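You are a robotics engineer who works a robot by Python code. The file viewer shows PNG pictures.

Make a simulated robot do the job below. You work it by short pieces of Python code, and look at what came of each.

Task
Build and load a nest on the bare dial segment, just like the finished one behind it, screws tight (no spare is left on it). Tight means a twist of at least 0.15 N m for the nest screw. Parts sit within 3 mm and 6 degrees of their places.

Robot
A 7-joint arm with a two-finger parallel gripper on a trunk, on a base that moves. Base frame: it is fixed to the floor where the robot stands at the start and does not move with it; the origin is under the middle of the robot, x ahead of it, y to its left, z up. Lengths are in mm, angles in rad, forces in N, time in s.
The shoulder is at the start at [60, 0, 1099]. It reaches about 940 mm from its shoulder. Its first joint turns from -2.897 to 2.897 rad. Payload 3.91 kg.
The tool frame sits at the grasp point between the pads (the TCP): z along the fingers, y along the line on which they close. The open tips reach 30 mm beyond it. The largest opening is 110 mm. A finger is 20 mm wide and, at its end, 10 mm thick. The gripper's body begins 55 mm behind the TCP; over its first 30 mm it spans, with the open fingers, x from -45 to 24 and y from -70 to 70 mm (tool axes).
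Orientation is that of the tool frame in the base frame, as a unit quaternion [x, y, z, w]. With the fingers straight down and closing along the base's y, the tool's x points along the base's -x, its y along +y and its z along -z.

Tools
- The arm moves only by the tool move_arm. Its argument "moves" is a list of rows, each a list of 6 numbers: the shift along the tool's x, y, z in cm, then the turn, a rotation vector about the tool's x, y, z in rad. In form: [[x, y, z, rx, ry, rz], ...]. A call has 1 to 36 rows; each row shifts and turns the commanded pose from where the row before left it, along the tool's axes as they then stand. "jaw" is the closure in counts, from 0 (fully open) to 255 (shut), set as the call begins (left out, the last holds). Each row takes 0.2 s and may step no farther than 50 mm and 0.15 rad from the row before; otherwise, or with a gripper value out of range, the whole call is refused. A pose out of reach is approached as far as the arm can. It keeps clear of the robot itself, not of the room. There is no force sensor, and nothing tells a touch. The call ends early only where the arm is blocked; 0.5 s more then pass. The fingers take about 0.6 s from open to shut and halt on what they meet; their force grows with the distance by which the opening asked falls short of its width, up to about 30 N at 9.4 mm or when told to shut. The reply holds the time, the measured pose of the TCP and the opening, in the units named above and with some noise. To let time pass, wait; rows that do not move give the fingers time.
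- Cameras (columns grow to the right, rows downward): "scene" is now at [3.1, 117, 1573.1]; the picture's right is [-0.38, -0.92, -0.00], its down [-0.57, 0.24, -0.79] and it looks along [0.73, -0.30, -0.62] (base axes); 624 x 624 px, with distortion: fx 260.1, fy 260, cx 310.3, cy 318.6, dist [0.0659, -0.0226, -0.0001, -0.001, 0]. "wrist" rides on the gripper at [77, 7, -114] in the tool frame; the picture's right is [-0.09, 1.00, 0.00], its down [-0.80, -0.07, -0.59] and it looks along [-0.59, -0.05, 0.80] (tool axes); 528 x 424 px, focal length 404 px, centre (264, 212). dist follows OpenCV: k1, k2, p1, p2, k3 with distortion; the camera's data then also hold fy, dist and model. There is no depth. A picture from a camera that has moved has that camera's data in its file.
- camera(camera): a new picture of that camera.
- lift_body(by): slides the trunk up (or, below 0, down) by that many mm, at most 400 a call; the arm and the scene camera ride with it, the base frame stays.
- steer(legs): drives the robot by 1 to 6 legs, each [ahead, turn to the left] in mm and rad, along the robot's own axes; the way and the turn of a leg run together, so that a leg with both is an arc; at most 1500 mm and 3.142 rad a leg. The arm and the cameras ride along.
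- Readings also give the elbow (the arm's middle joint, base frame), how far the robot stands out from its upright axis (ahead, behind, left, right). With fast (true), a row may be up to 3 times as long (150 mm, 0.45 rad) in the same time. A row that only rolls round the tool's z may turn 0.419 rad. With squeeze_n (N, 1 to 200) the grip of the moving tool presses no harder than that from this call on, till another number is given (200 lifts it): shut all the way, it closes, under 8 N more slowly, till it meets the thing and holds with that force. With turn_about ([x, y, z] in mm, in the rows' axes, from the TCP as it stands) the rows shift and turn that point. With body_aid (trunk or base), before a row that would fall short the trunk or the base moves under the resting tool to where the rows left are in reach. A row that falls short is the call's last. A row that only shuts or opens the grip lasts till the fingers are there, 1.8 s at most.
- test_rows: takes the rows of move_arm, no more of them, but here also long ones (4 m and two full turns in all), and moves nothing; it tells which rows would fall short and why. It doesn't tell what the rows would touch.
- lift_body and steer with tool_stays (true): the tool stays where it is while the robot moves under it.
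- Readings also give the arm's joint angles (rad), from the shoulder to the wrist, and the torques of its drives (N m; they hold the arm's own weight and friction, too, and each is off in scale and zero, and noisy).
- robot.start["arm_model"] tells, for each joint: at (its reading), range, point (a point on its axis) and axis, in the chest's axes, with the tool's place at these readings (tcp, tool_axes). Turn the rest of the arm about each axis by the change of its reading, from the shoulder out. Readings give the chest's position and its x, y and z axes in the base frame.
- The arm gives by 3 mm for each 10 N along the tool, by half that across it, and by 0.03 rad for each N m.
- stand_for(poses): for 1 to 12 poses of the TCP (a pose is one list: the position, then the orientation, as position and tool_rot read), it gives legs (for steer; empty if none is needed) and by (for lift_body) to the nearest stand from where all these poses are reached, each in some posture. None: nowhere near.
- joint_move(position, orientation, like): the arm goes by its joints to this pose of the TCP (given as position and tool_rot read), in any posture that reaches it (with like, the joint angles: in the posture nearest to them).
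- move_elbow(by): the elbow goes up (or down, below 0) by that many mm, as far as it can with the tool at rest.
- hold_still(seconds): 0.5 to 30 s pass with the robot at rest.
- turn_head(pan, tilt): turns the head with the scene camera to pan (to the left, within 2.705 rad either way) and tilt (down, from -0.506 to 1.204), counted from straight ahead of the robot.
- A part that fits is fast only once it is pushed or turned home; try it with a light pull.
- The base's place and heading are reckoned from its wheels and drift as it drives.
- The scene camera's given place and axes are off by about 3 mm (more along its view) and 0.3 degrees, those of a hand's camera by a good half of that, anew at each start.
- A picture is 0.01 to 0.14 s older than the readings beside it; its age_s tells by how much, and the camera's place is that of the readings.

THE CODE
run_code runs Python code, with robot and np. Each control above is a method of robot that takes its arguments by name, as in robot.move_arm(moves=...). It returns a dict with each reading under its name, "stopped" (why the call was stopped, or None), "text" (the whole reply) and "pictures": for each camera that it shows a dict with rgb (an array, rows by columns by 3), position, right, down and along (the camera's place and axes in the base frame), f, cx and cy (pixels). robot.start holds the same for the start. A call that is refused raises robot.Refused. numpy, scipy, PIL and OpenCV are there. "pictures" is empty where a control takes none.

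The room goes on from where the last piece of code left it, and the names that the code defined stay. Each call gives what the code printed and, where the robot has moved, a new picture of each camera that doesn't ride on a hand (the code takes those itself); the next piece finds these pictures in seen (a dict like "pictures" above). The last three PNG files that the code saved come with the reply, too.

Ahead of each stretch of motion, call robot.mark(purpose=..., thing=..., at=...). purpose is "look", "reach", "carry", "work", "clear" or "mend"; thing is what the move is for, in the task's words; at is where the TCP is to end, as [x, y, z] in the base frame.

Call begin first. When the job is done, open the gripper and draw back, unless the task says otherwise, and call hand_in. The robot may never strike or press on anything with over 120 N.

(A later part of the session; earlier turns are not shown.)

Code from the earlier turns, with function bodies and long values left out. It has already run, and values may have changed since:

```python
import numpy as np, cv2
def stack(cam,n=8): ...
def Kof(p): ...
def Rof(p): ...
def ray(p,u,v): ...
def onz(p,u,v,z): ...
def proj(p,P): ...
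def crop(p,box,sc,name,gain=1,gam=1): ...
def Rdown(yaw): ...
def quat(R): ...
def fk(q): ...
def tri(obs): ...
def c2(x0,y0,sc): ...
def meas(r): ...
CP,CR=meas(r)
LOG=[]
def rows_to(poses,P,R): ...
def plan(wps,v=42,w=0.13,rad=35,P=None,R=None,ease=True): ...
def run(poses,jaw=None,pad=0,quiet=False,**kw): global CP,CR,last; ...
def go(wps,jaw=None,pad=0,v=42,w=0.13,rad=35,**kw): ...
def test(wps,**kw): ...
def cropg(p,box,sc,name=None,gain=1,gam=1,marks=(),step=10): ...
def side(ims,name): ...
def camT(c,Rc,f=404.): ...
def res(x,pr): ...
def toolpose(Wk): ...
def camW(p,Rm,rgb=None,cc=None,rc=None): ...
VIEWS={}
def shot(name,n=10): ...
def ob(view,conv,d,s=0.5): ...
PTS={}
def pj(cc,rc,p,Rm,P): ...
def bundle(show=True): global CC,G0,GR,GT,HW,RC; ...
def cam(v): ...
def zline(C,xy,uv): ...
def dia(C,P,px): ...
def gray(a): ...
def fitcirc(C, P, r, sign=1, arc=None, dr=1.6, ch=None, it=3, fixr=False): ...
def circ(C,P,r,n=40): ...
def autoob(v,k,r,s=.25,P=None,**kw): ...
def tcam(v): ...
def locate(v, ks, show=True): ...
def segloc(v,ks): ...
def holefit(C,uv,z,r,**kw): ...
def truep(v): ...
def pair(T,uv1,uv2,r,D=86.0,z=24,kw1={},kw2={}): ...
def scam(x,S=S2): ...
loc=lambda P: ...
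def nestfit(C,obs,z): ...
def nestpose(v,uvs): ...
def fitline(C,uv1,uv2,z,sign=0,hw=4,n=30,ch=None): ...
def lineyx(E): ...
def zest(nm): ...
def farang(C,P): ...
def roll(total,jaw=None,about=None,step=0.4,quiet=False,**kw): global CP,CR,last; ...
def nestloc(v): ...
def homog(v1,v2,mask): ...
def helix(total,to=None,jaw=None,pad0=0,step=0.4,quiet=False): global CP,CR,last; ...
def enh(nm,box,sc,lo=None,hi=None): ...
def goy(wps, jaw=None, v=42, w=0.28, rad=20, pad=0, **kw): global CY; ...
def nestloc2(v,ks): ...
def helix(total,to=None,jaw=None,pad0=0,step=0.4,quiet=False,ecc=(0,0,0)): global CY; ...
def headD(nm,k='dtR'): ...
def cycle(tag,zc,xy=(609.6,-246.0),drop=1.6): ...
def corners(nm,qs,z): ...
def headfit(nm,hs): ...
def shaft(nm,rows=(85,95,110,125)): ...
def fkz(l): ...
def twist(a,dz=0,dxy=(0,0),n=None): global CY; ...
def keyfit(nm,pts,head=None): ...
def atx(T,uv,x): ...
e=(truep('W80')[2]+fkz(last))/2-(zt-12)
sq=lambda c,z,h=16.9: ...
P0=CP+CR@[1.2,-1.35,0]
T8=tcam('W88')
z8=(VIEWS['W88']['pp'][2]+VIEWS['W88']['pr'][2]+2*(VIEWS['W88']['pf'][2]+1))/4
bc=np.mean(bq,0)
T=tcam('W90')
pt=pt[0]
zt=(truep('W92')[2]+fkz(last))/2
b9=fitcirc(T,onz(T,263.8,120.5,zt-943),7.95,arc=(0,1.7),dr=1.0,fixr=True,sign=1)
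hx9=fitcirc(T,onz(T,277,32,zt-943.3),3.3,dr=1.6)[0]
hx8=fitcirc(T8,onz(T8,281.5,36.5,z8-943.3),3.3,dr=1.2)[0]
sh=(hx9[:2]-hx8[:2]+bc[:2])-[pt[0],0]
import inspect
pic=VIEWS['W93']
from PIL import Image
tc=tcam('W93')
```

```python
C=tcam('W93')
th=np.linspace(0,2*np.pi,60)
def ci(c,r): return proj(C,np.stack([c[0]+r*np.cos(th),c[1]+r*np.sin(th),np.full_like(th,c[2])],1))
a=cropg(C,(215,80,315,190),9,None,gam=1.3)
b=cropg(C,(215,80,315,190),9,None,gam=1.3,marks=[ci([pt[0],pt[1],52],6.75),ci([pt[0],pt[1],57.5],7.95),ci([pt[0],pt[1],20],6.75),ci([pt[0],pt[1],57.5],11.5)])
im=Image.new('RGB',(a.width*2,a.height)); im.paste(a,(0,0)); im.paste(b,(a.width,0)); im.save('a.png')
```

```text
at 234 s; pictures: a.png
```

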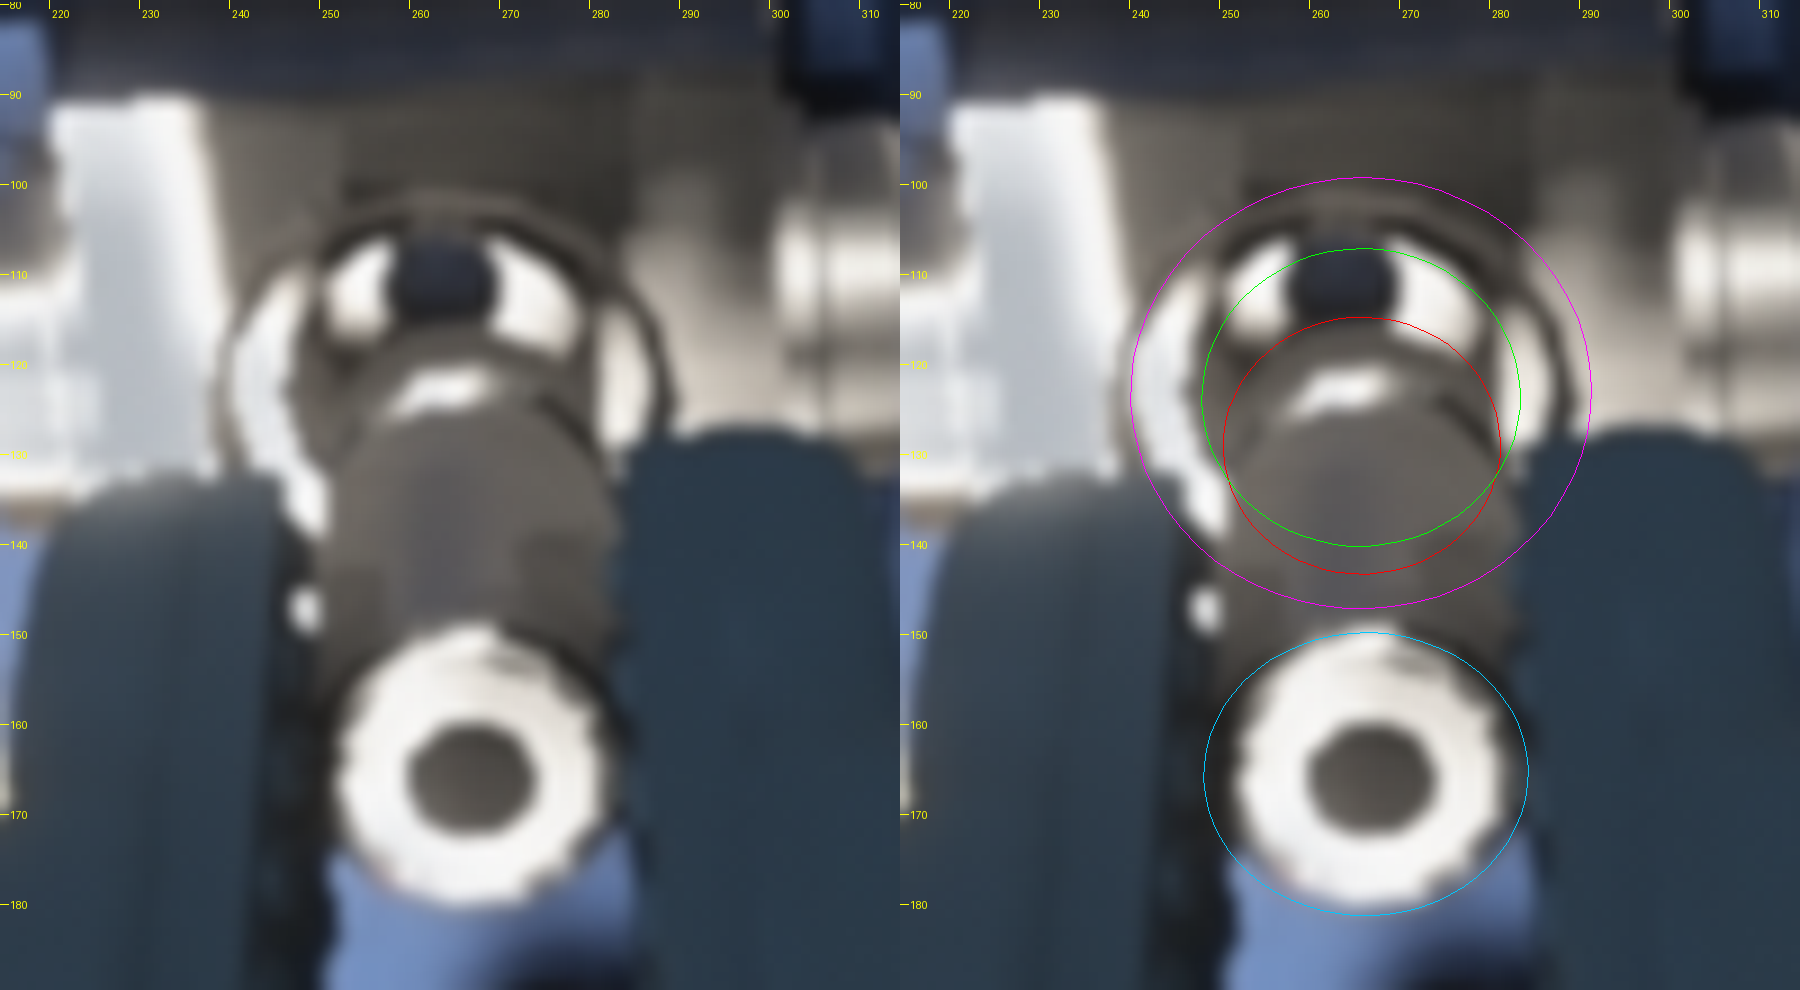

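```python
robot.mark(purpose='carry',thing='small cylinder into the valve body',at=[618.6,-173.5,982.5])
zt=1004.5
P0=CP+CR@np.array([0.6,-0.9,0])
print(last['joint torques'] if 'joint torques' in last else last.keys())
run([(P0+[0,0,-z],CR) for z in (0.5,5,10,14)])
shot('W94',5)
print(truep('W94'),fkz(last),zt-14, last.get('joint torques'))
C=tcam('W94')
a=cropg(C,(205,70,325,200),7,'a.png',gam=1.3,marks=[ci([pt[0],pt[1],43.5],7.95),ci([pt[0],pt[1],20],6.75)])
```

```text
[0.76, -11.48, 1.15, -4.83, 0.1, -0.05, -0.04]
t 235.4 cmd [ 620.7 -174.6  990.5] err [-1.3 -1.1  5.3] rot [-0.006 -0.003  0.005] w 12.5 q [-0.084, 0.234, 0.304, 2.292, -0.127, 0.628, -1.11]  
[ 618.44986493 -175.33047449  995.72729983] 994.4581343087458 990.5 [0.44, -7.68, 0.65, -2.96, -0.07, -0.12, 0.0]
at 235 s; pictures: scene, a.png
```

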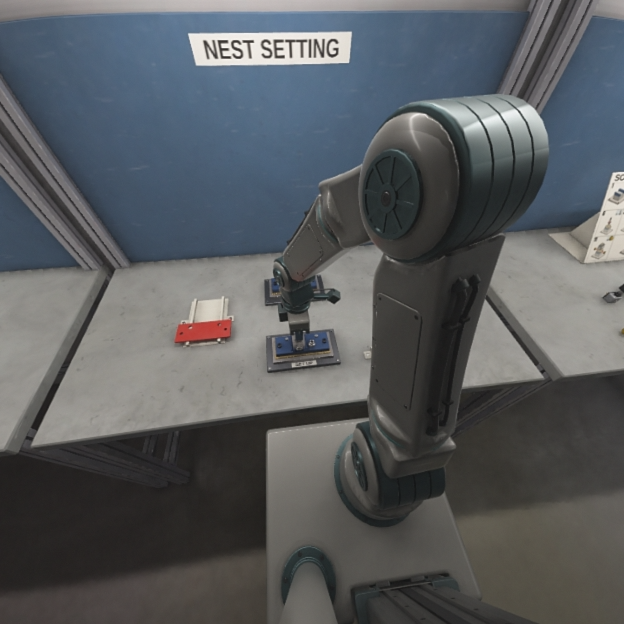

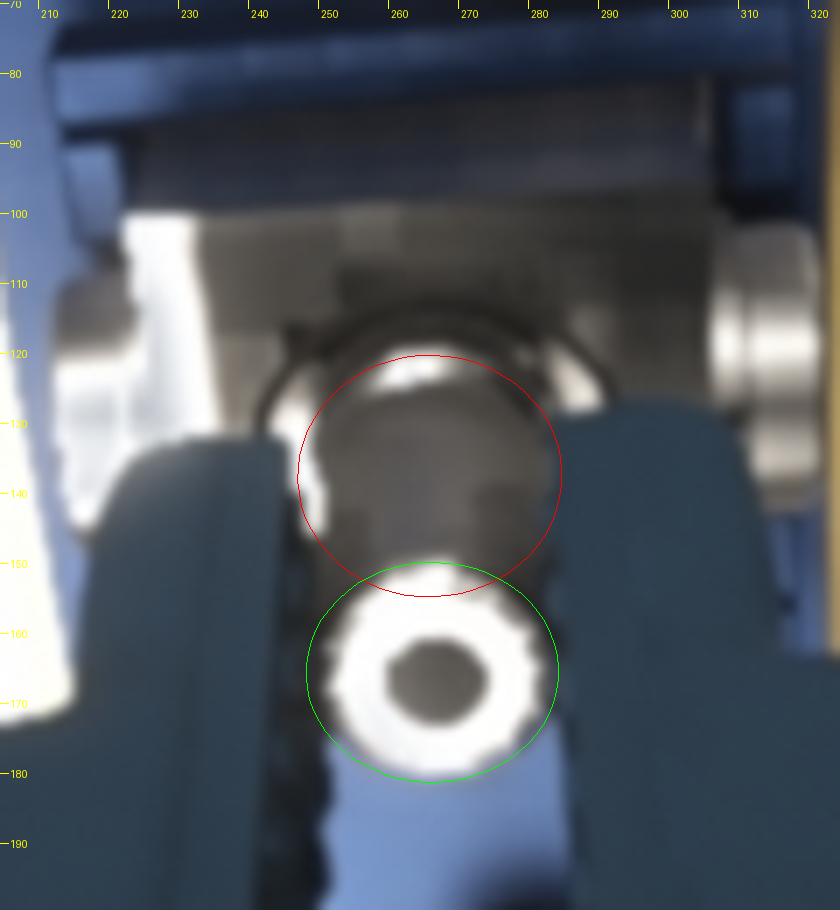

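```python
ks=list(VIEWS.keys())
print(ks[-16:])
ims=[]
for k in ks[-12:]:
    print(k, truep(k).round(1))
    im=Image.fromarray(np.clip(VIEWS[k]['rgb'],0,255).astype(np.uint8))
    from PIL import ImageDraw
    ImageDraw.Draw(im).text((5,5),k,fill=(255,0,0))
    ims.append(im)
M=Image.new('RGB',(528*4,424*3))
for i,im in enumerate(ims): M.paste(im,(528*(i%4),424*(i//4)))
M.save('a.png')
```

```text
['W79', 'W80', 'W81', 'W82', 'W83', 'W84', 'W85', 'W86', 'W87', 'W88', 'W89', 'W90', 'W91', 'W92', 'W93', 'W94']
W83 [ 701.5 -601.2  952.4]
W84 [ 702.2 -601.2  916.1]
W85 [ 703.  -602.2  954.7]
W86 [ 616.2 -172.   973.5]
W87 [ 618.4 -172.6  961.7]
W88 [ 618.4 -174.1  996.4]
W89 [ 699.6 -546.   957.2]
W90 [ 699.1 -547.2  932.5]
W91 [ 698.8 -547.2  967.5]
W92 [ 616.8 -174.  1004.4]
W93 [ 616.8 -174.  1004.4]
W94 [ 618.4 -175.3  995.7]
at 235 s; pictures: none, as the robot has not moved
```

```python
def mont(items,name,cols=3):
    ims=[cropg(tcam(k),box,sc,None,gam=g) for k,box,sc,g in items]
    w=max(i.width for i in ims);h=max(i.height for i in ims)
    M=Image.new('RGB',(w*cols,h*(-(-len(ims)//cols))))
    for i,im in enumerate(ims): M.paste(im,(w*(i%cols),h*(i//cols)))
    M.save(name)
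mont([(k,(195,60,335,200),4,1.0) for k in ('W84','W87','W88','W89','W90','W91')],'b.png')
```

```text
at 235 s; pictures: b.png
```

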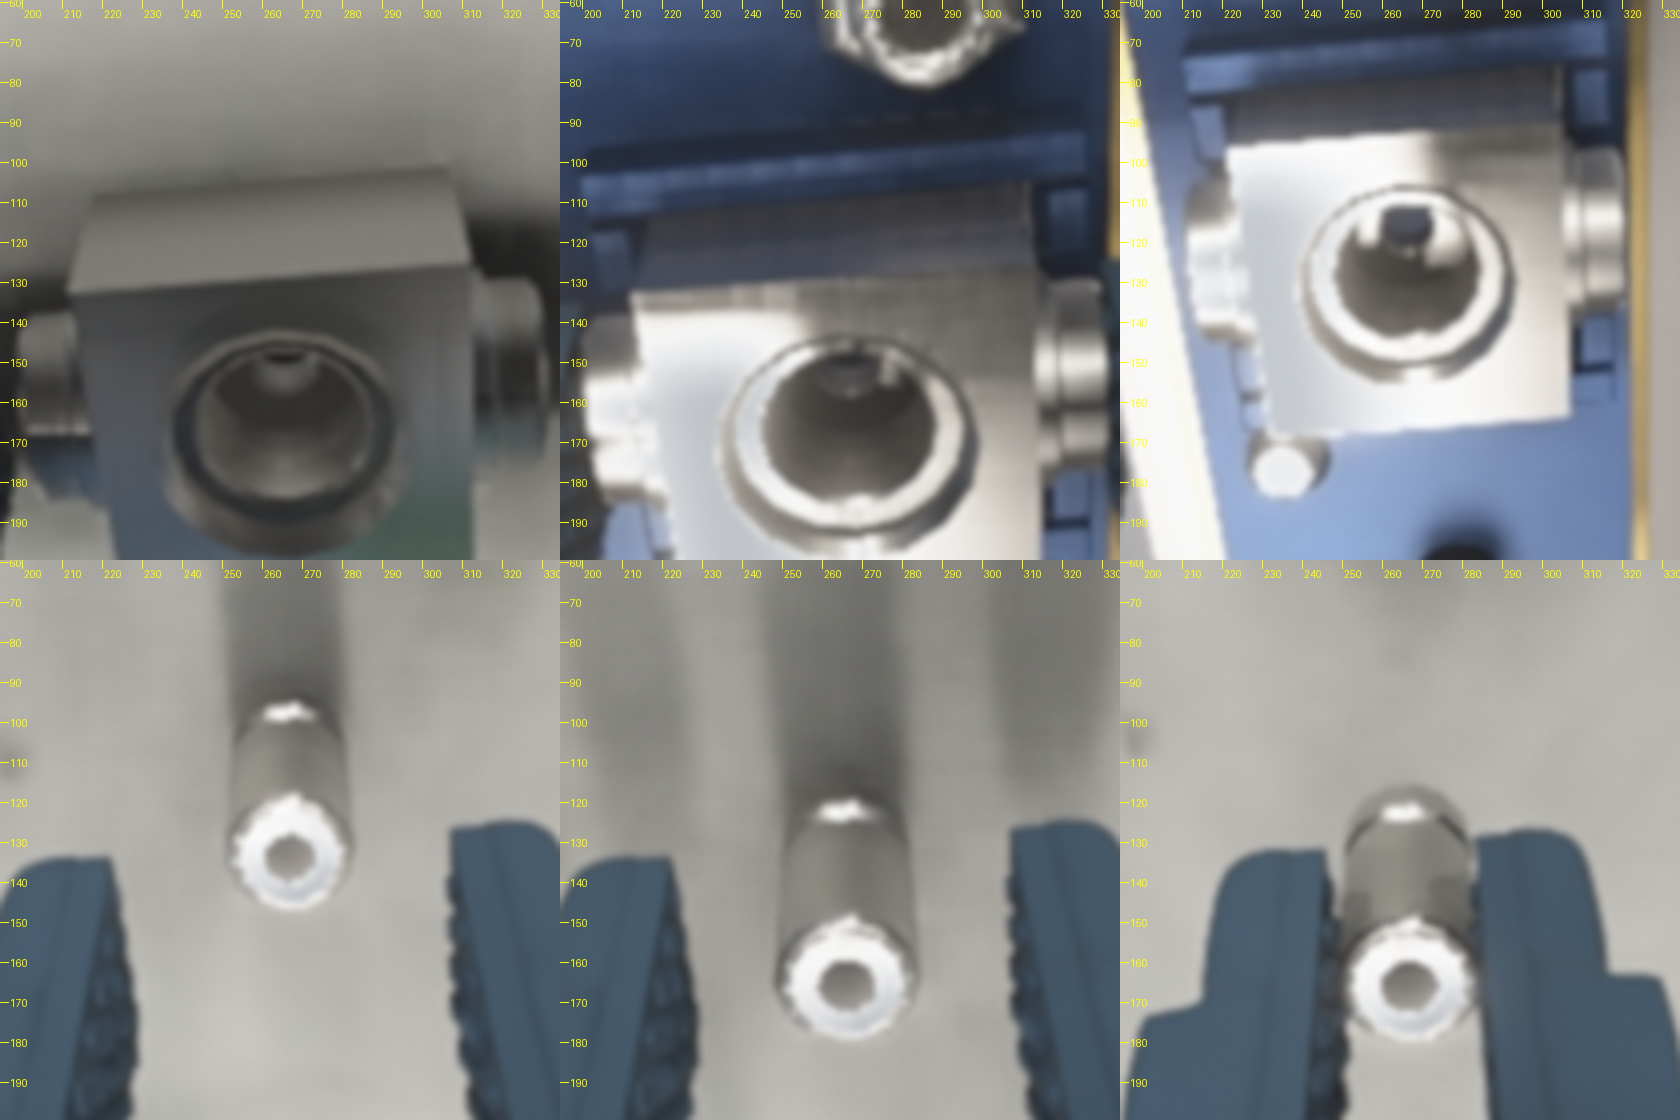

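```python
mont([(k,(215,85,315,165),8,g) for k,g in (('W88',1.5),('W94',0.9),('W93',1.0),('W91',1.0))],'b.png',2)
```

```text
at 235 s; pictures: b.png
```

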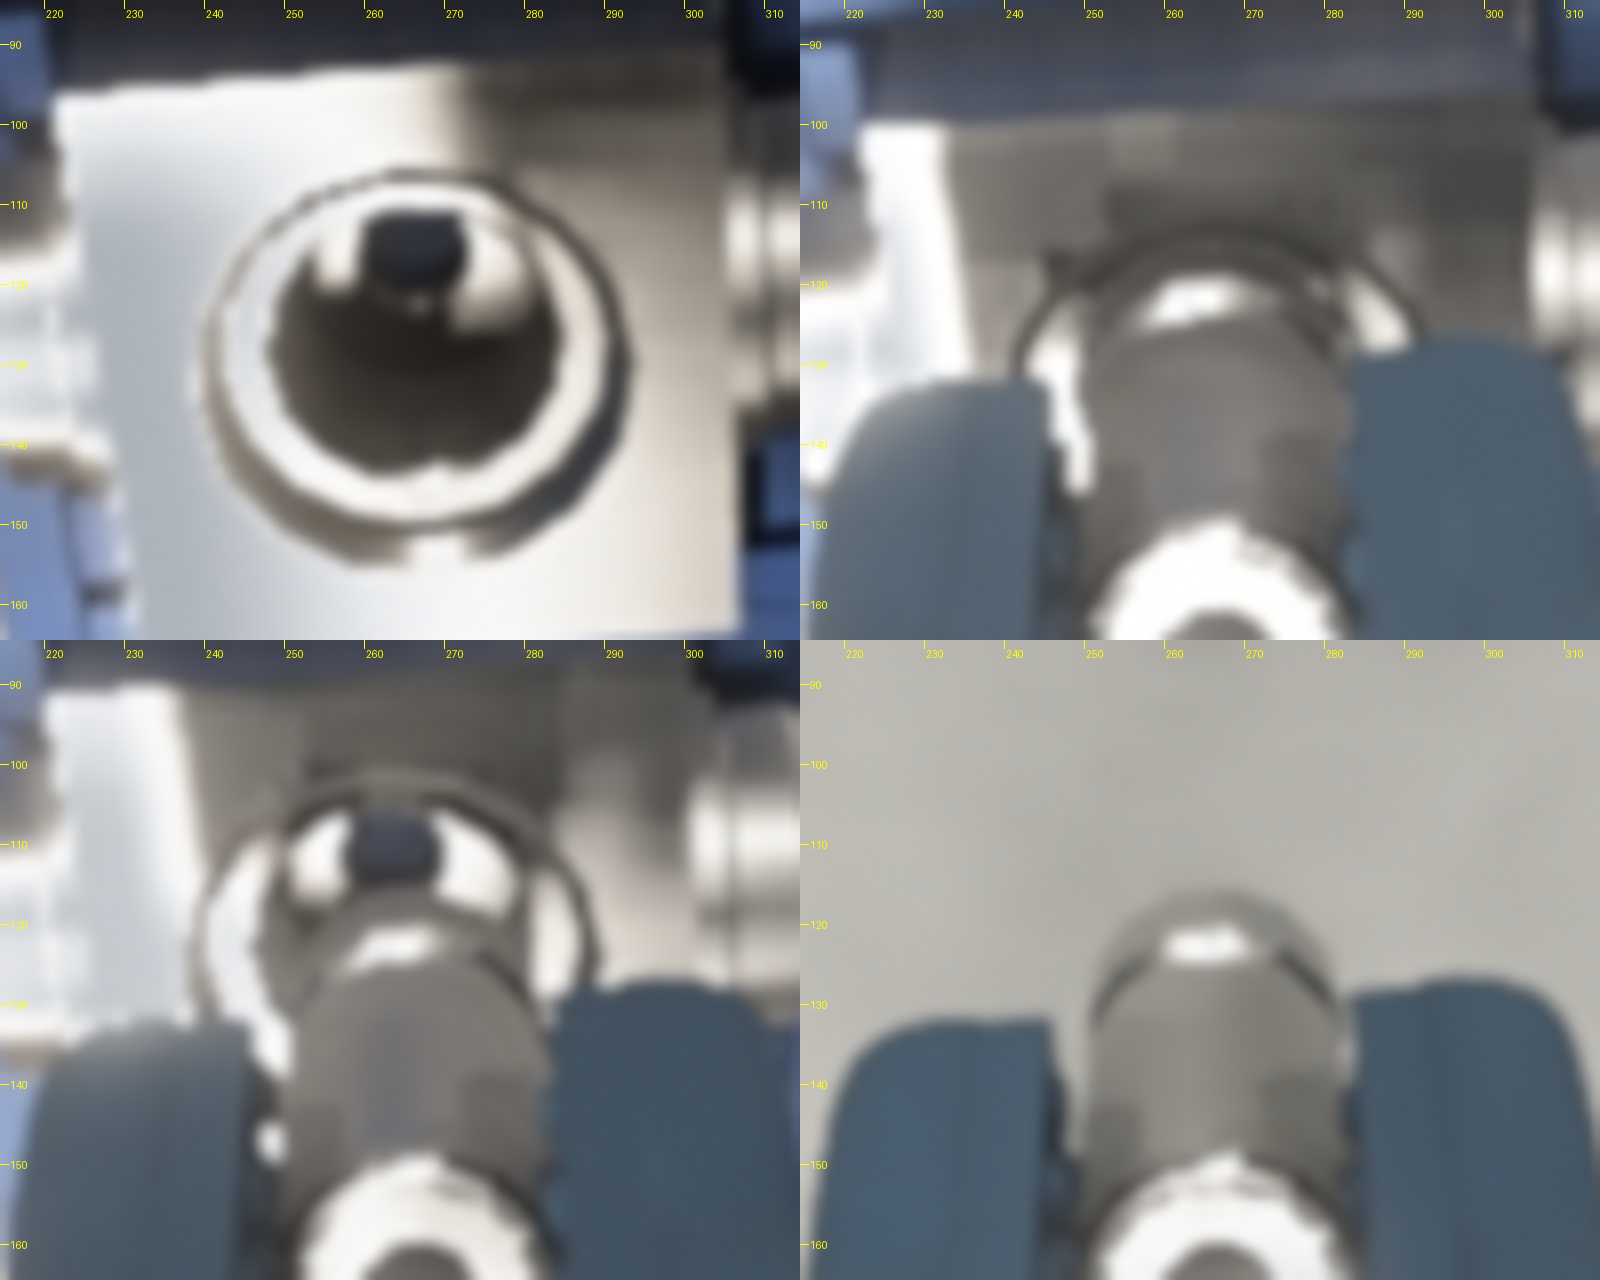

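```python
C88=tcam('W88');C94=tcam('W94')
def cfit(C,uv,z):
    P=np.array([onz(C,u,v,z)[:2] for u,v in uv]);A=np.c_[2*P,np.ones(len(P))];s=np.linalg.lstsq(A,(P**2).sum(1),rcond=None)[0]
    r=np.sqrt(s[2]+s[:2]@s[:2]);return s[:2].round(2),round(r,2),np.round(np.linalg.norm(P-s[:2],axis=1)-r,2)
# W88: bore rim, floor's outer rim
rim=[(248.3,128),(251,119.5),(265,110.8),(281,118),(285,128),(282,137),(275,142.3),(262,144),(253,139.5)]
flo=[(242,128),(246,117),(255,109.5),(266,107.5),(277,109.5),(286,117),(290.3,128),(287,140),(277,148),(265,150),(252,146),(245,138)]
for z in (52,53.5):
    print(z,cfit(C88,rim,z),cfit(C88,flo,z))
flo94=[(243,130),(246,124),(257,116),(266,114.2),(277,116),(285,121),(290.5,127.5)]
print(cfit(C94,flo94,52))
for nm,C,pts,z in (('88',C88,[(221.5,96.3),(265,93),(305,90.8)],49.4),('94',C94,[(222,100),(265,98.5),(306,96.3)],48.2)):
    print(nm,[onz(C,u,v,z)[:2].round(2) for u,v in pts])
print('tip',cfit(tcam('W91'),[(250.8,130),(253,123),(258,118),(266,115.8),(274,118),(279,123),(281.6,130)],52))
```

```text
52 (array([0.2 , 0.22]), np.float64(7.95), array([ 0.02, -0.1 ,  0.08, -0.14,  0.12,  0.11, -0.16, -0.07,  0.13])) (array([-0.38,  0.04]), np.float64(10.33), array([ 0.29,  0.14,  0.02, -0.28, -0.11, -0.07,  0.21,  0.24, -0.05,
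       -0.27, -0.08, -0.06]))
53.5 (array([-0.49,  0.17]), np.float64(8.03), array([ 0.02, -0.1 ,  0.08, -0.14,  0.12,  0.11, -0.17, -0.07,  0.13])) (array([-1.07, -0.01]), np.float64(10.43), array([ 0.29,  0.14,  0.02, -0.28, -0.11, -0.07,  0.21,  0.24, -0.05,
       -0.28, -0.08, -0.06]))
(array([-4.74,  0.03]), np.float64(11.42), array([-0.08,  0.08,  0.04, -0.  , -0.02, -0.09,  0.08]))
88 [array([ 17.11, -16.87]), array([16.88,  1.01]), array([16.32, 17.29])]
94 [array([ 15.99, -16.74]), array([15.03,  0.84]), array([14.44, 17.54])]
tip (array([-0.82, -0.07]), np.float64(6.72), array([-0.01, -0.05,  0.04,  0.07, -0.02, -0.13,  0.09]))
at 235 s; pictures: none, as the robot has not moved
```

```python
robot.mark(purpose='mend',thing='small cylinder: centre it over the bore',at=[619.5,-173.3,996.5])
P1=CP+CR@np.array([-1.7,0.3,0]); P1[2]=996.8
run([(np.array([CP[0],CP[1],995.5]),CR),(P1,CR)])
shot('W95',6)
print(truep('W95'),fkz(last),last.get('joint torques'))
mont([(k,(215,85,315,165),8,g) for k,g in (('W88',1.5),('W95',0.9),('W94',0.9),('W91',1.0))],'b.png',2)
```

```text
t 236.2 cmd [ 620.6 -172.9  996.8] err [-0.6 -2.   0.8] rot [-0.006  0.     0.005] w 12.5 q [-0.084, 0.229, 0.307, 2.286, -0.122, 0.641, -1.11]  
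[ 619.00781818 -173.47689941  997.64852807] 997.662625023946 [0.07, -12.03, 1.61, -5.17, 0.13, 0.14, 0.0]
at 236 s; pictures: scene, b.png
```

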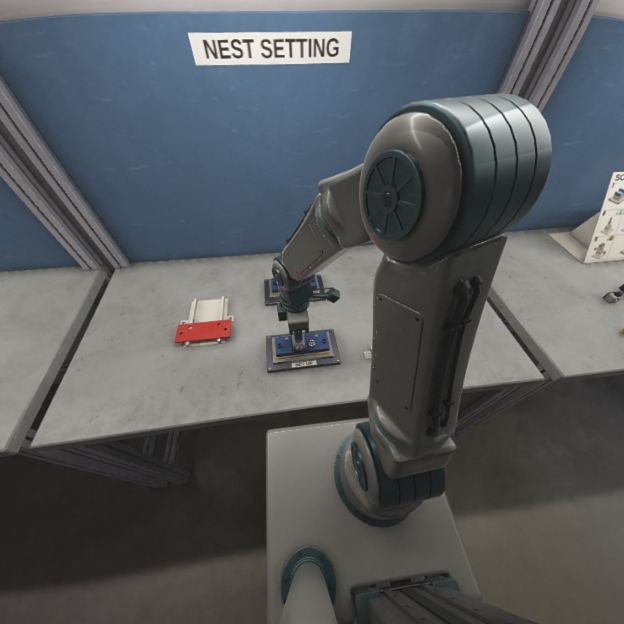

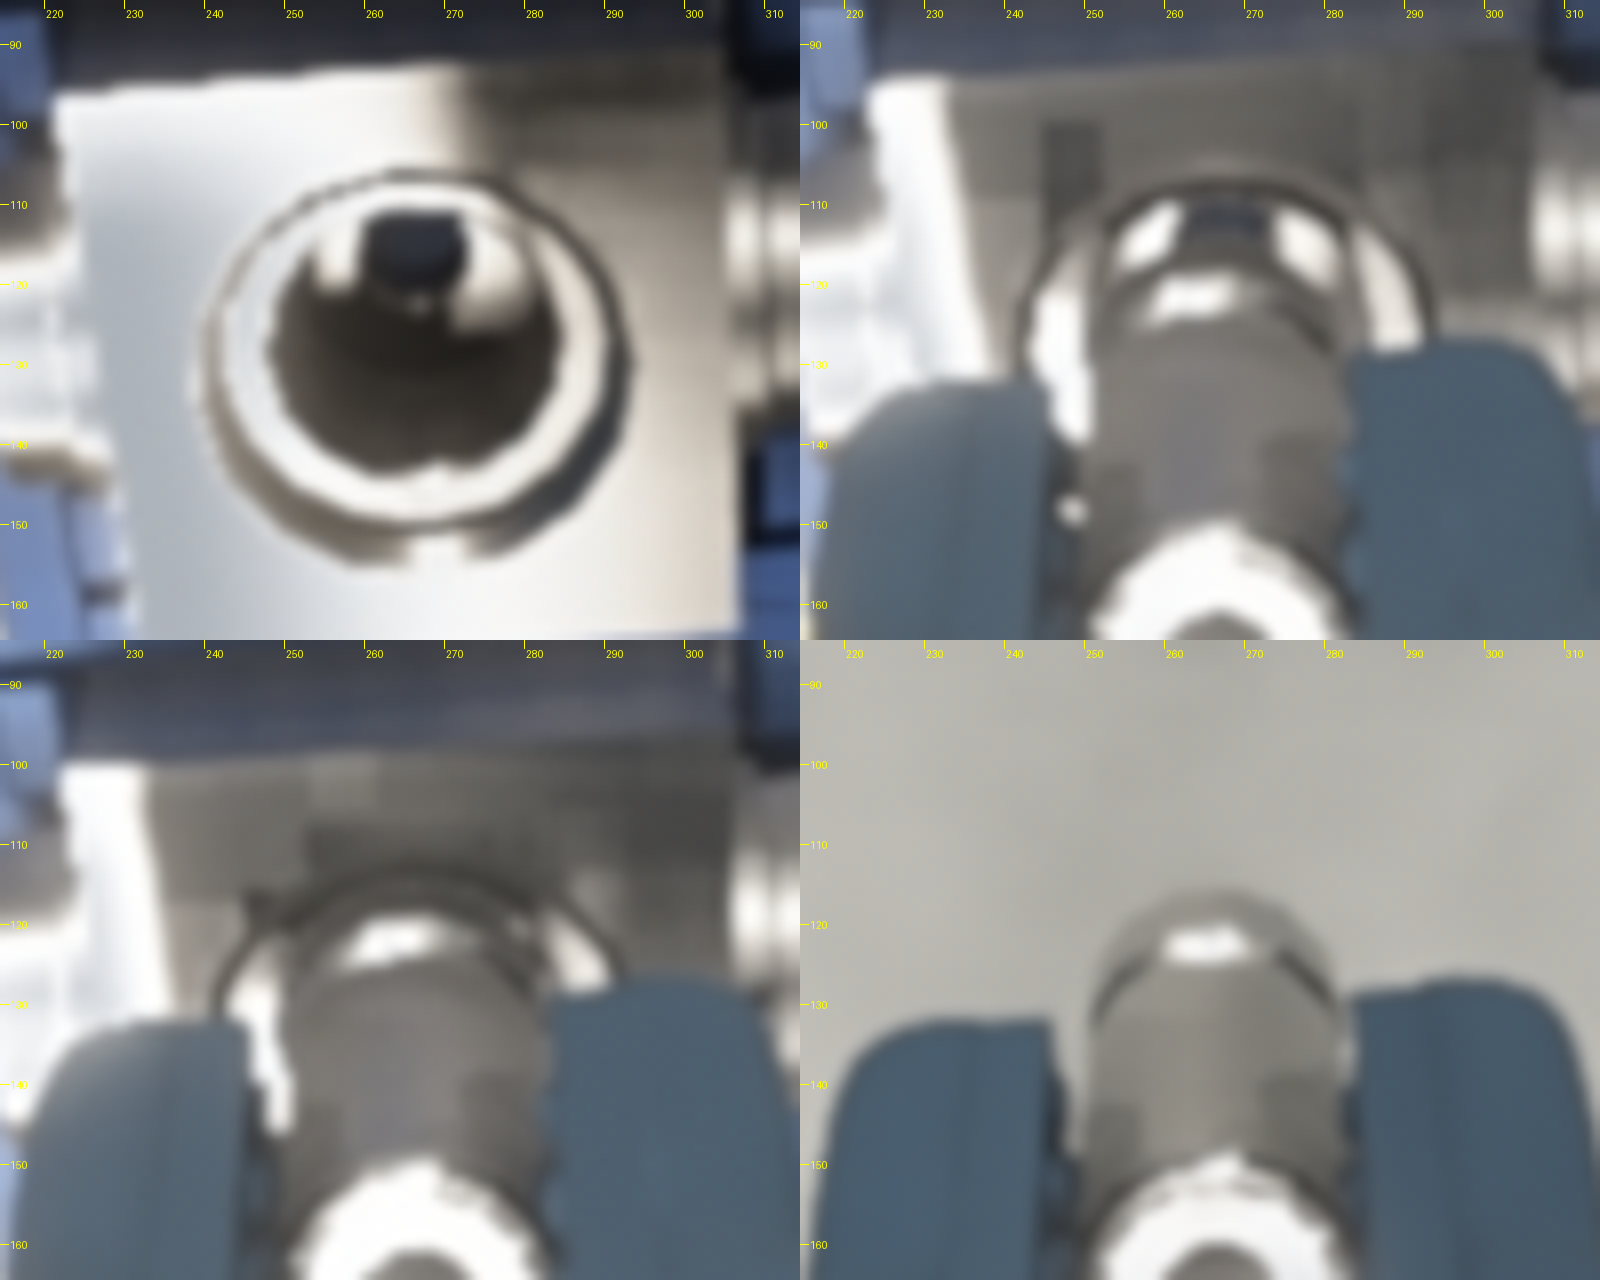

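```python
robot.mark(purpose='carry',thing='small cylinder into the valve body',at=[618.6,-173.5,982.5])
P2=CP+CR@np.array([0.0,0.9,0])
run([(np.array([P2[0],P2[1],z]),CR) for z in (996.6,994,991.5,989.5)])
shot('W96',6)
print(truep('W96'),fkz(last),last.get('joint torques'))
mont([(k,(205,85,325,195),7,g) for k,g in (('W96',0.9),('W95',0.9))],'b.png',2)
```

```text
t 237.2 cmd [ 619.7 -172.8  989.5] err [ 0.3 -1.   0.5] rot [-0.004 -0.001  0.005] w 12.5 q [-0.091, 0.244, 0.304, 2.295, -0.133, 0.618, -1.098]  
[ 618.86599889 -173.41447043  990.03701086] 990.3219410296086 [-0.42, -11.67, 1.22, -4.56, 0.0, 0.03, -0.01]
at 237 s; pictures: scene, b.png
```

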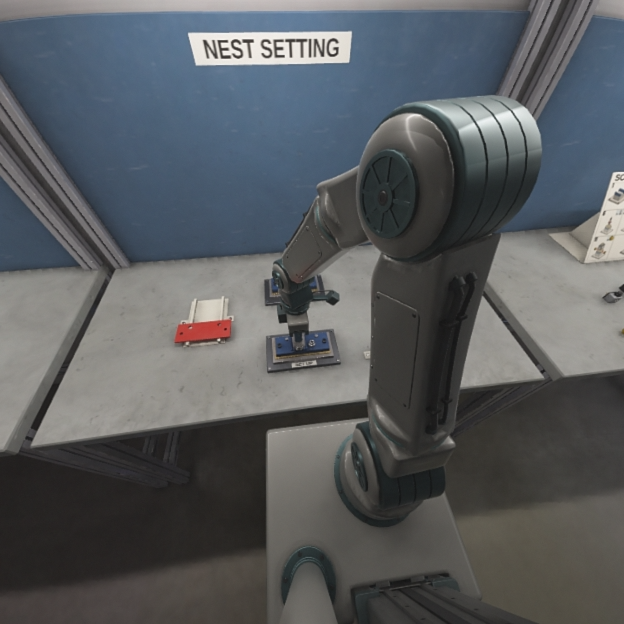

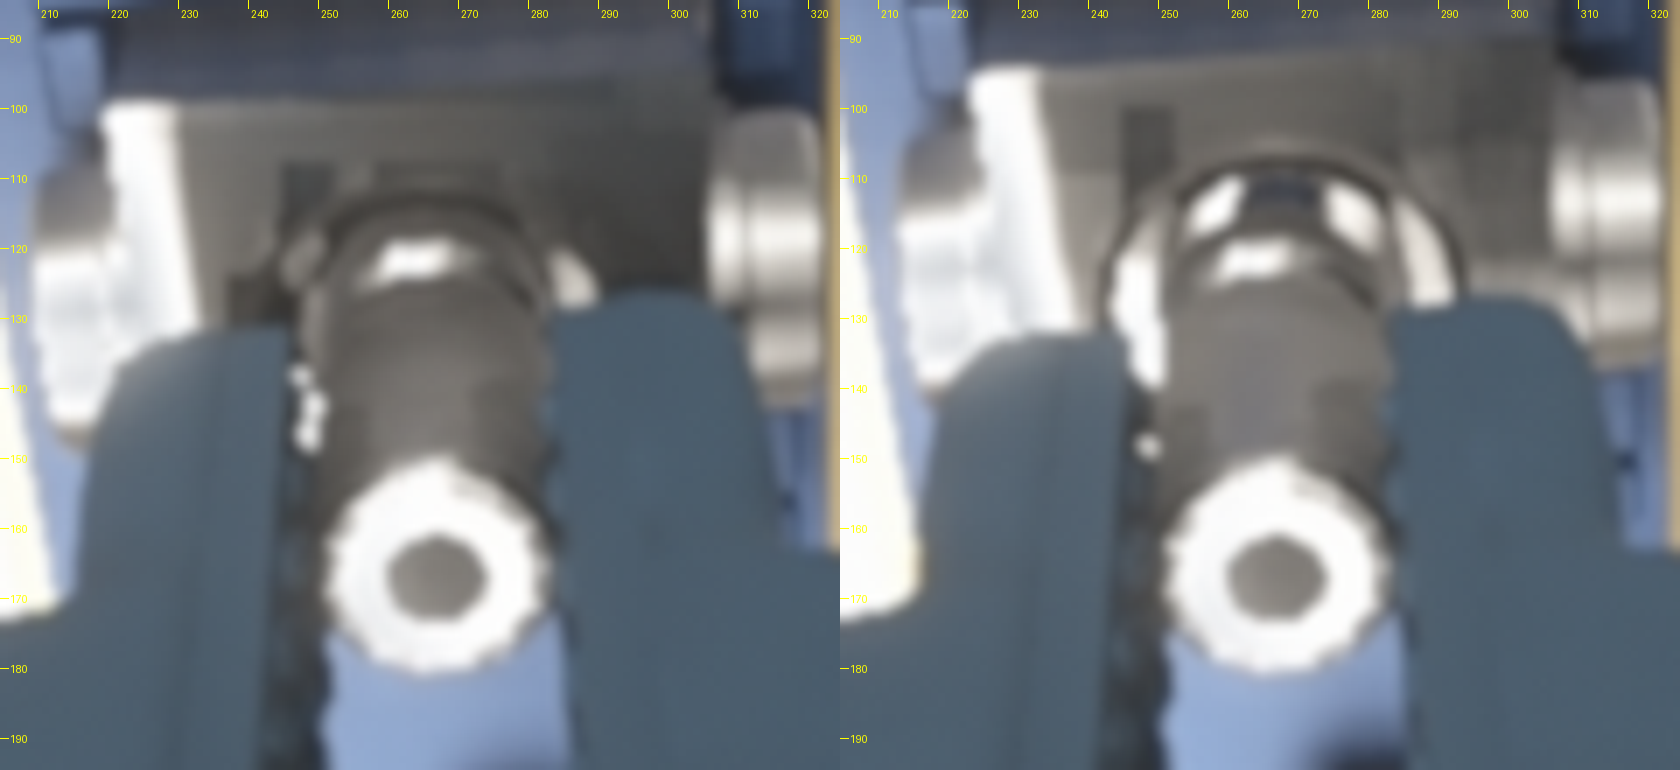

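```python
run([(np.array([CP[0],CP[1],z]),CR) for z in (986,982.5,979.5)])
shot('W97',6)
print(truep('W97'),fkz(last),last.get('joint torques'))
mont([(k,(205,85,325,195),7,g) for k,g in (('W97',0.9),('W96',0.9))],'b.png',2)
```

```text
t 238.0 cmd [ 619.7 -172.8  979.5] err [-1.4 -1.8  3.1] rot [-0.003 -0.003  0.005] w 12.5 q [-0.094, 0.264, 0.298, 2.302, -0.143, 0.59, -1.089]  
[ 618.10364851 -173.75601683  981.90862531] 981.7003774711286 [0.66, -9.58, 1.14, -3.44, 0.04, -0.01, 0.01]
at 238 s; pictures: scene, b.png
```

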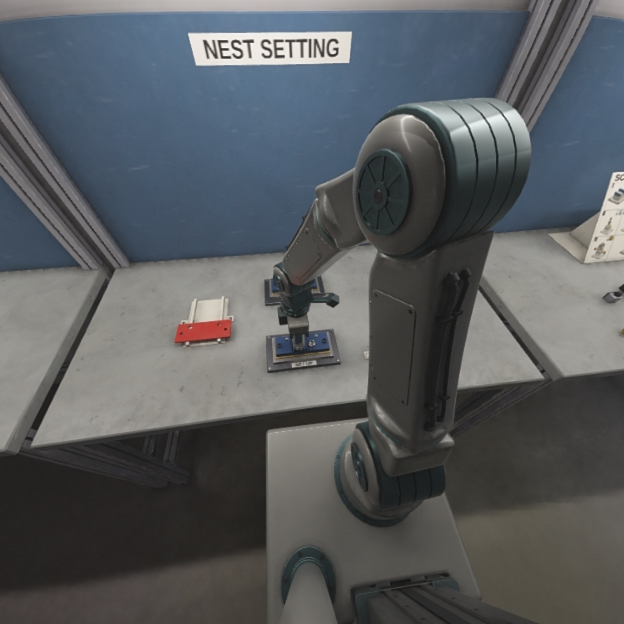

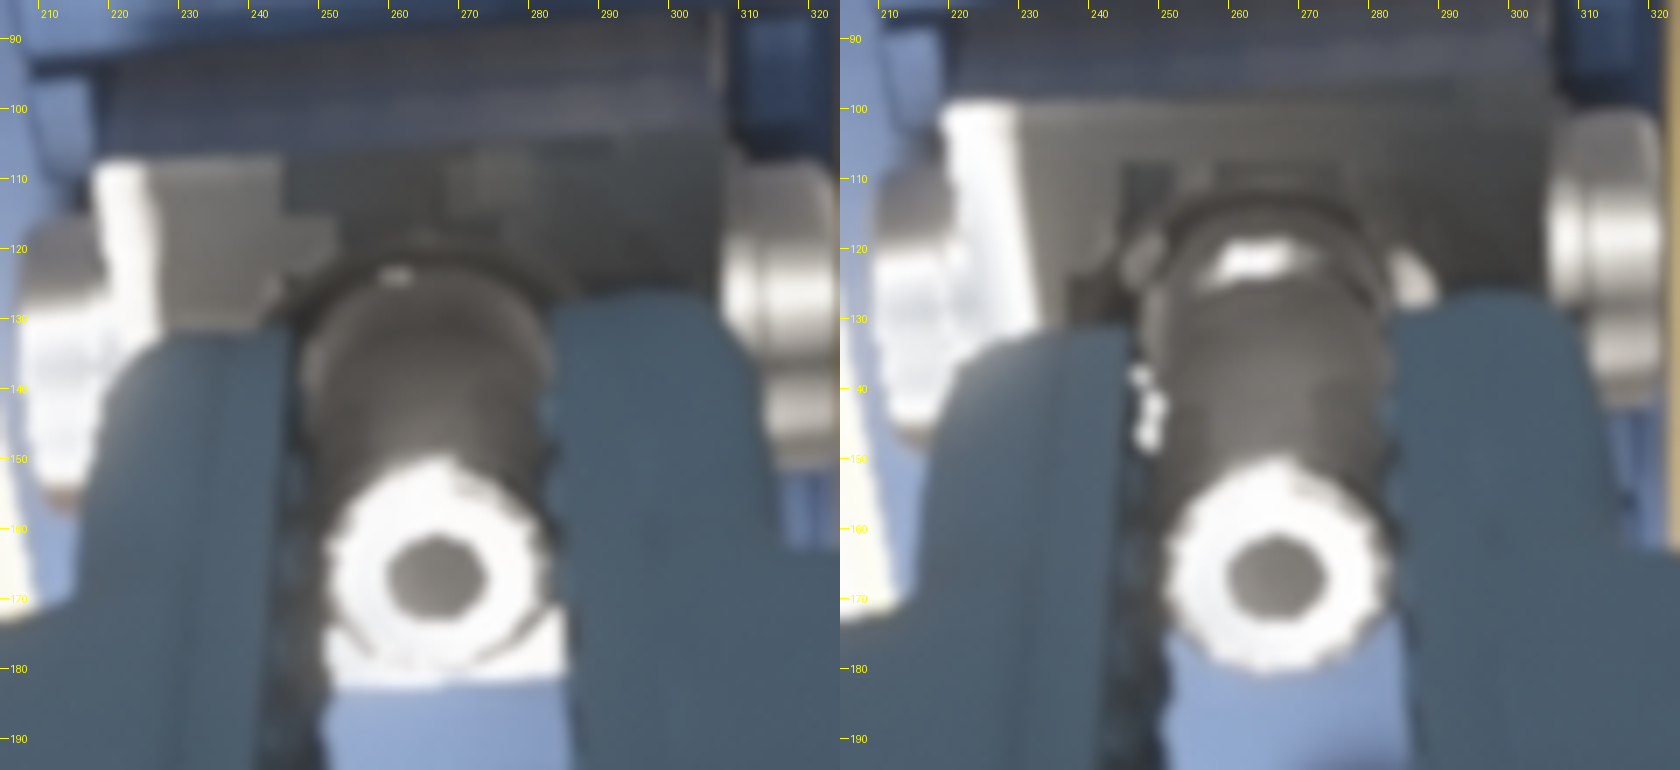

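```python
robot.mark(purpose='clear',thing='small cylinder in the valve body',at=[640,-200,1110])
p=CP.copy()
run([(np.array([p[0],p[1],981.5]),CR),(np.array([p[0],p[1],982]),CR)],jaw=180)
print(last['width'])
if last['width']>22:
    go([(np.array([p[0],p[1],1030]),CR),(np.array([640,-200,1110.]),CR)],jaw=0)
shot('W98',8)
Image.fromarray(np.clip(VIEWS['W98']['rgb'],0,255).astype(np.uint8)).resize((1584,1272),Image.LANCZOS).save('a.png')
```

```text
t 238.9 cmd [ 619.7 -172.8  982. ] err [-1.4 -1.7  0.5] rot [-0.003 -0.003  0.005] w 32.5 q [-0.094, 0.262, 0.3, 2.304, -0.143, 0.59, -1.089]  
32.5
t 240.2 cmd [ 640. -200. 1110.] err [ 0.5 -0.9  1.3] rot [0.    0.006 0.005] w 110.1 q [0.007, 0.059, 0.297, 2.094, -0.019, 0.995, -1.295]
at 240 s; pictures: scene, a.png
```

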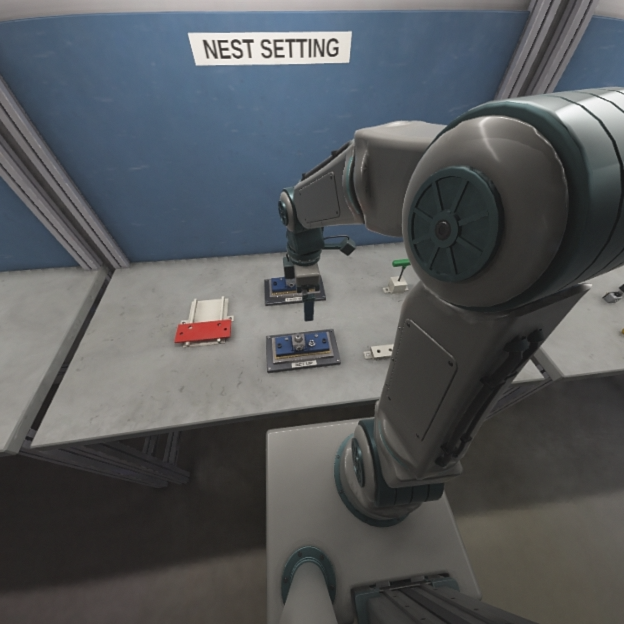

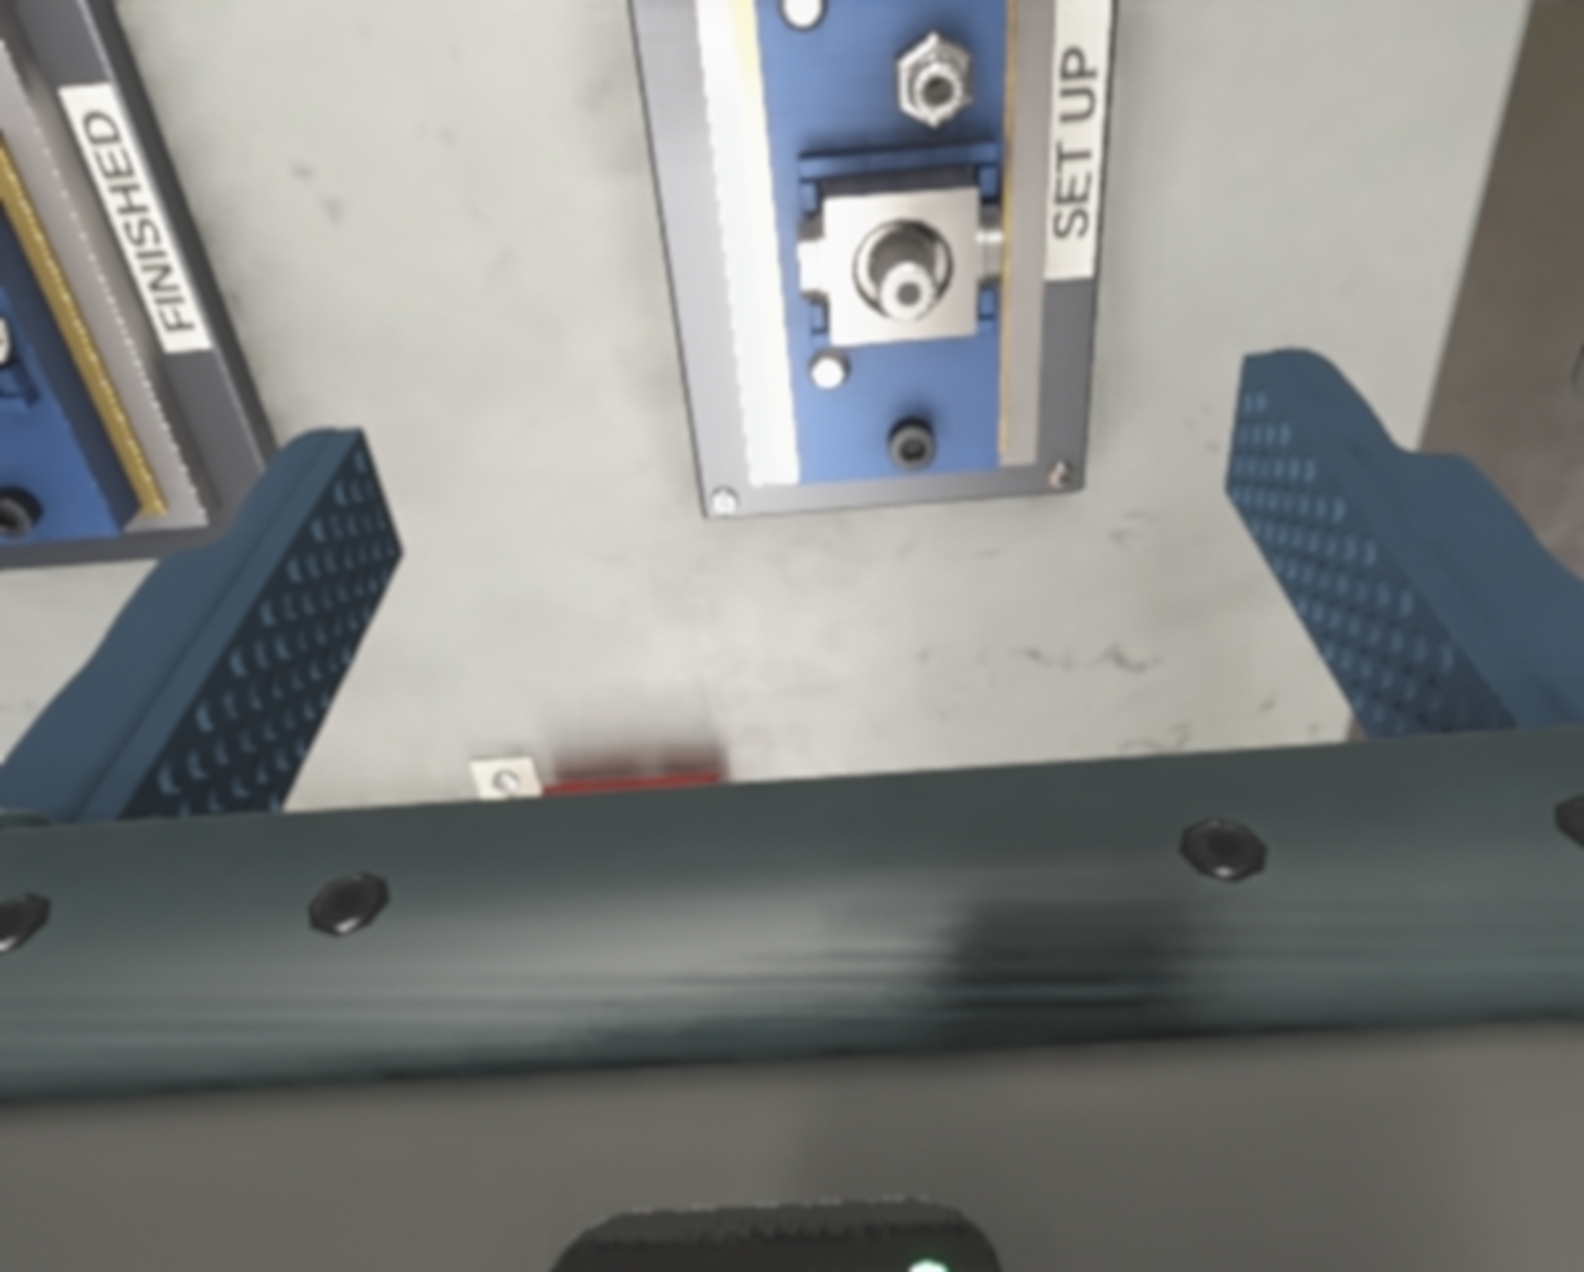

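```python
S=stack('scene',8)
cropg(S,(245,255,425,385),8,'a.png')
# which stored wrist views show the finished nest best
fin=np.array([[800,-190,930.]])
print({k:np.round(v,1) for k,v in PTS.items()} if isinstance(PTS,dict) else PTS)
good=[]
for k in VIEWS:
    try:
        c=cam(k); uv=proj(c,fin)[0]; d=np.linalg.norm(fin[0]-c['position'])
        if 40<uv[0]<490 and 20<uv[1]<240: good.append((round(d),k,uv.round()))
    except Exception as e: pass
print(sorted(good,key=lambda x:x[0])[:12])
```

```text
{'pin1': array([ 555.9, -398.4,  919.3]), 'pin2': array([ 551.8, -433.1,  919.3]), 'sc1': array([ 547.8, -467.7,  916.7]), 'sc2': array([ 543.9, -502.4,  916.7]), 'tabc': array([ 571.7, -360.1,  883.4]), 'segbolt': array([ 660.6, -286.6,  894.6]), 'segBR': array([ 652.1, -274.6,  905.6]), 'baseBR': array([ 667. , -294.2,  892.9]), 'dL': array([ 641.4, -144.2,  905.6]), 'dR': array([ 631.9, -229.7,  905.6]), 'sL': array([ 623.1, -120. ,  905.6]), 'sR': array([ 608.9, -247.3,  905.6]), 'f_segc': array([ 817.7, -291.6,  905.6]), 'f_shimc': array([ 827.9, -286.4,  907.4]), 'f_nestc': array([ 832.9, -283. ,  924.8]), 'f_nestb': array([ 832.7, -282.8,  911.9]), 'f_nestback': array([ 888.5, -289.9,  924.8]), 'f_scrR': array([ 858. , -274.9,  931.1]), 'f_scrL': array([ 871.9, -147.6,  931.1]), 'f_dowR': array([ 880.4, -257. ,  928.3]), 'f_dowL': array([ 890. , -171.5,  928.3]), 'f_hex': array([ 855.3, -237.1,  943.3]), 'f_plung': array([ 868.1, -201.3,  961.9]), 'f_bodyc': array([ 848.6, -215.9,  948.1]), 'f_bodyc2': array([ 852.4, -182.4,  948.1]), 'f_bodyc3': array([ 882. , -219.5,  948.1]), 'f_bodyc4': array([ 885.6, -186.2,  948.1]), 'f_wall': array([ 843. , -221.1,  932.1]), 'f_wall2': array([ 847.2, -176.3,  934.7]), 'f_bolt': array([ 806.6, -301.8,  894.7]), 'f_port': array([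 843.9, -198.4,  937.1]), 'tabc0': array([ 548.5, -357.8,  883.4]), 'rackc0': array([ 540.2, -378.4,  896.4]), 'rh1': array([ 556.4, -398.6,  896.4]), 'segBL': array([ 671.4, -103. ,  905.6]), 'bR': array([861.8,  36.8, 899.6]), 'bL': array([871.5, 122.3, 899.6]), 'rh2': array([ 551.9, -431.7,  896.4]), 'dtR': array([ 631.7, -229.7,  929.7]), 'dtL': array([ 641.6, -144.2,  929.6]), 'nh': array([ 606.7, -209.6,  925.9]), 'nsL': array([ 622.7, -119.8,  925.9]), 'nsR': array([ 608.6, -247. ,  925.9]), 'segFL': array([587.6, -93.9, 905.6]), 'ncBL': array([ 655.9, -111.3,  925.2]), 'rh3': array([ 547.4, -466.8,  896. ]), 'v1': array([ 684.2, -617.6,  900.7]), 'v2': array([ 686. , -584. ,  900.7]), 'v3': array([ 717.6, -620.1,  900.7]), 'v4': array([ 719.4, -586.4,  900.7]), 'vb1': array([ 683.5, -617.9,  879.9]), 'vb2': array([ 685.6, -584.5,  879.9]), 'pl': array([ 699.7, -547.2,  911.9]), 'spot': array([ 733.4, -550.8,  879.9]), 'spot2': array([ 728.9, -520. ,  879.9]), 'spot3': array([ 731.7, -651.5,  879.9]), 'hxt': array([ 540. , -537. ,  915.8]), 'hR': array([ 608.9, -247.3,  933. ])}
[(218, 'W3', array([313.,  98.])), (351, 'W98', array([ 57., 106.]))]
at 240 s; pictures: a.png
```

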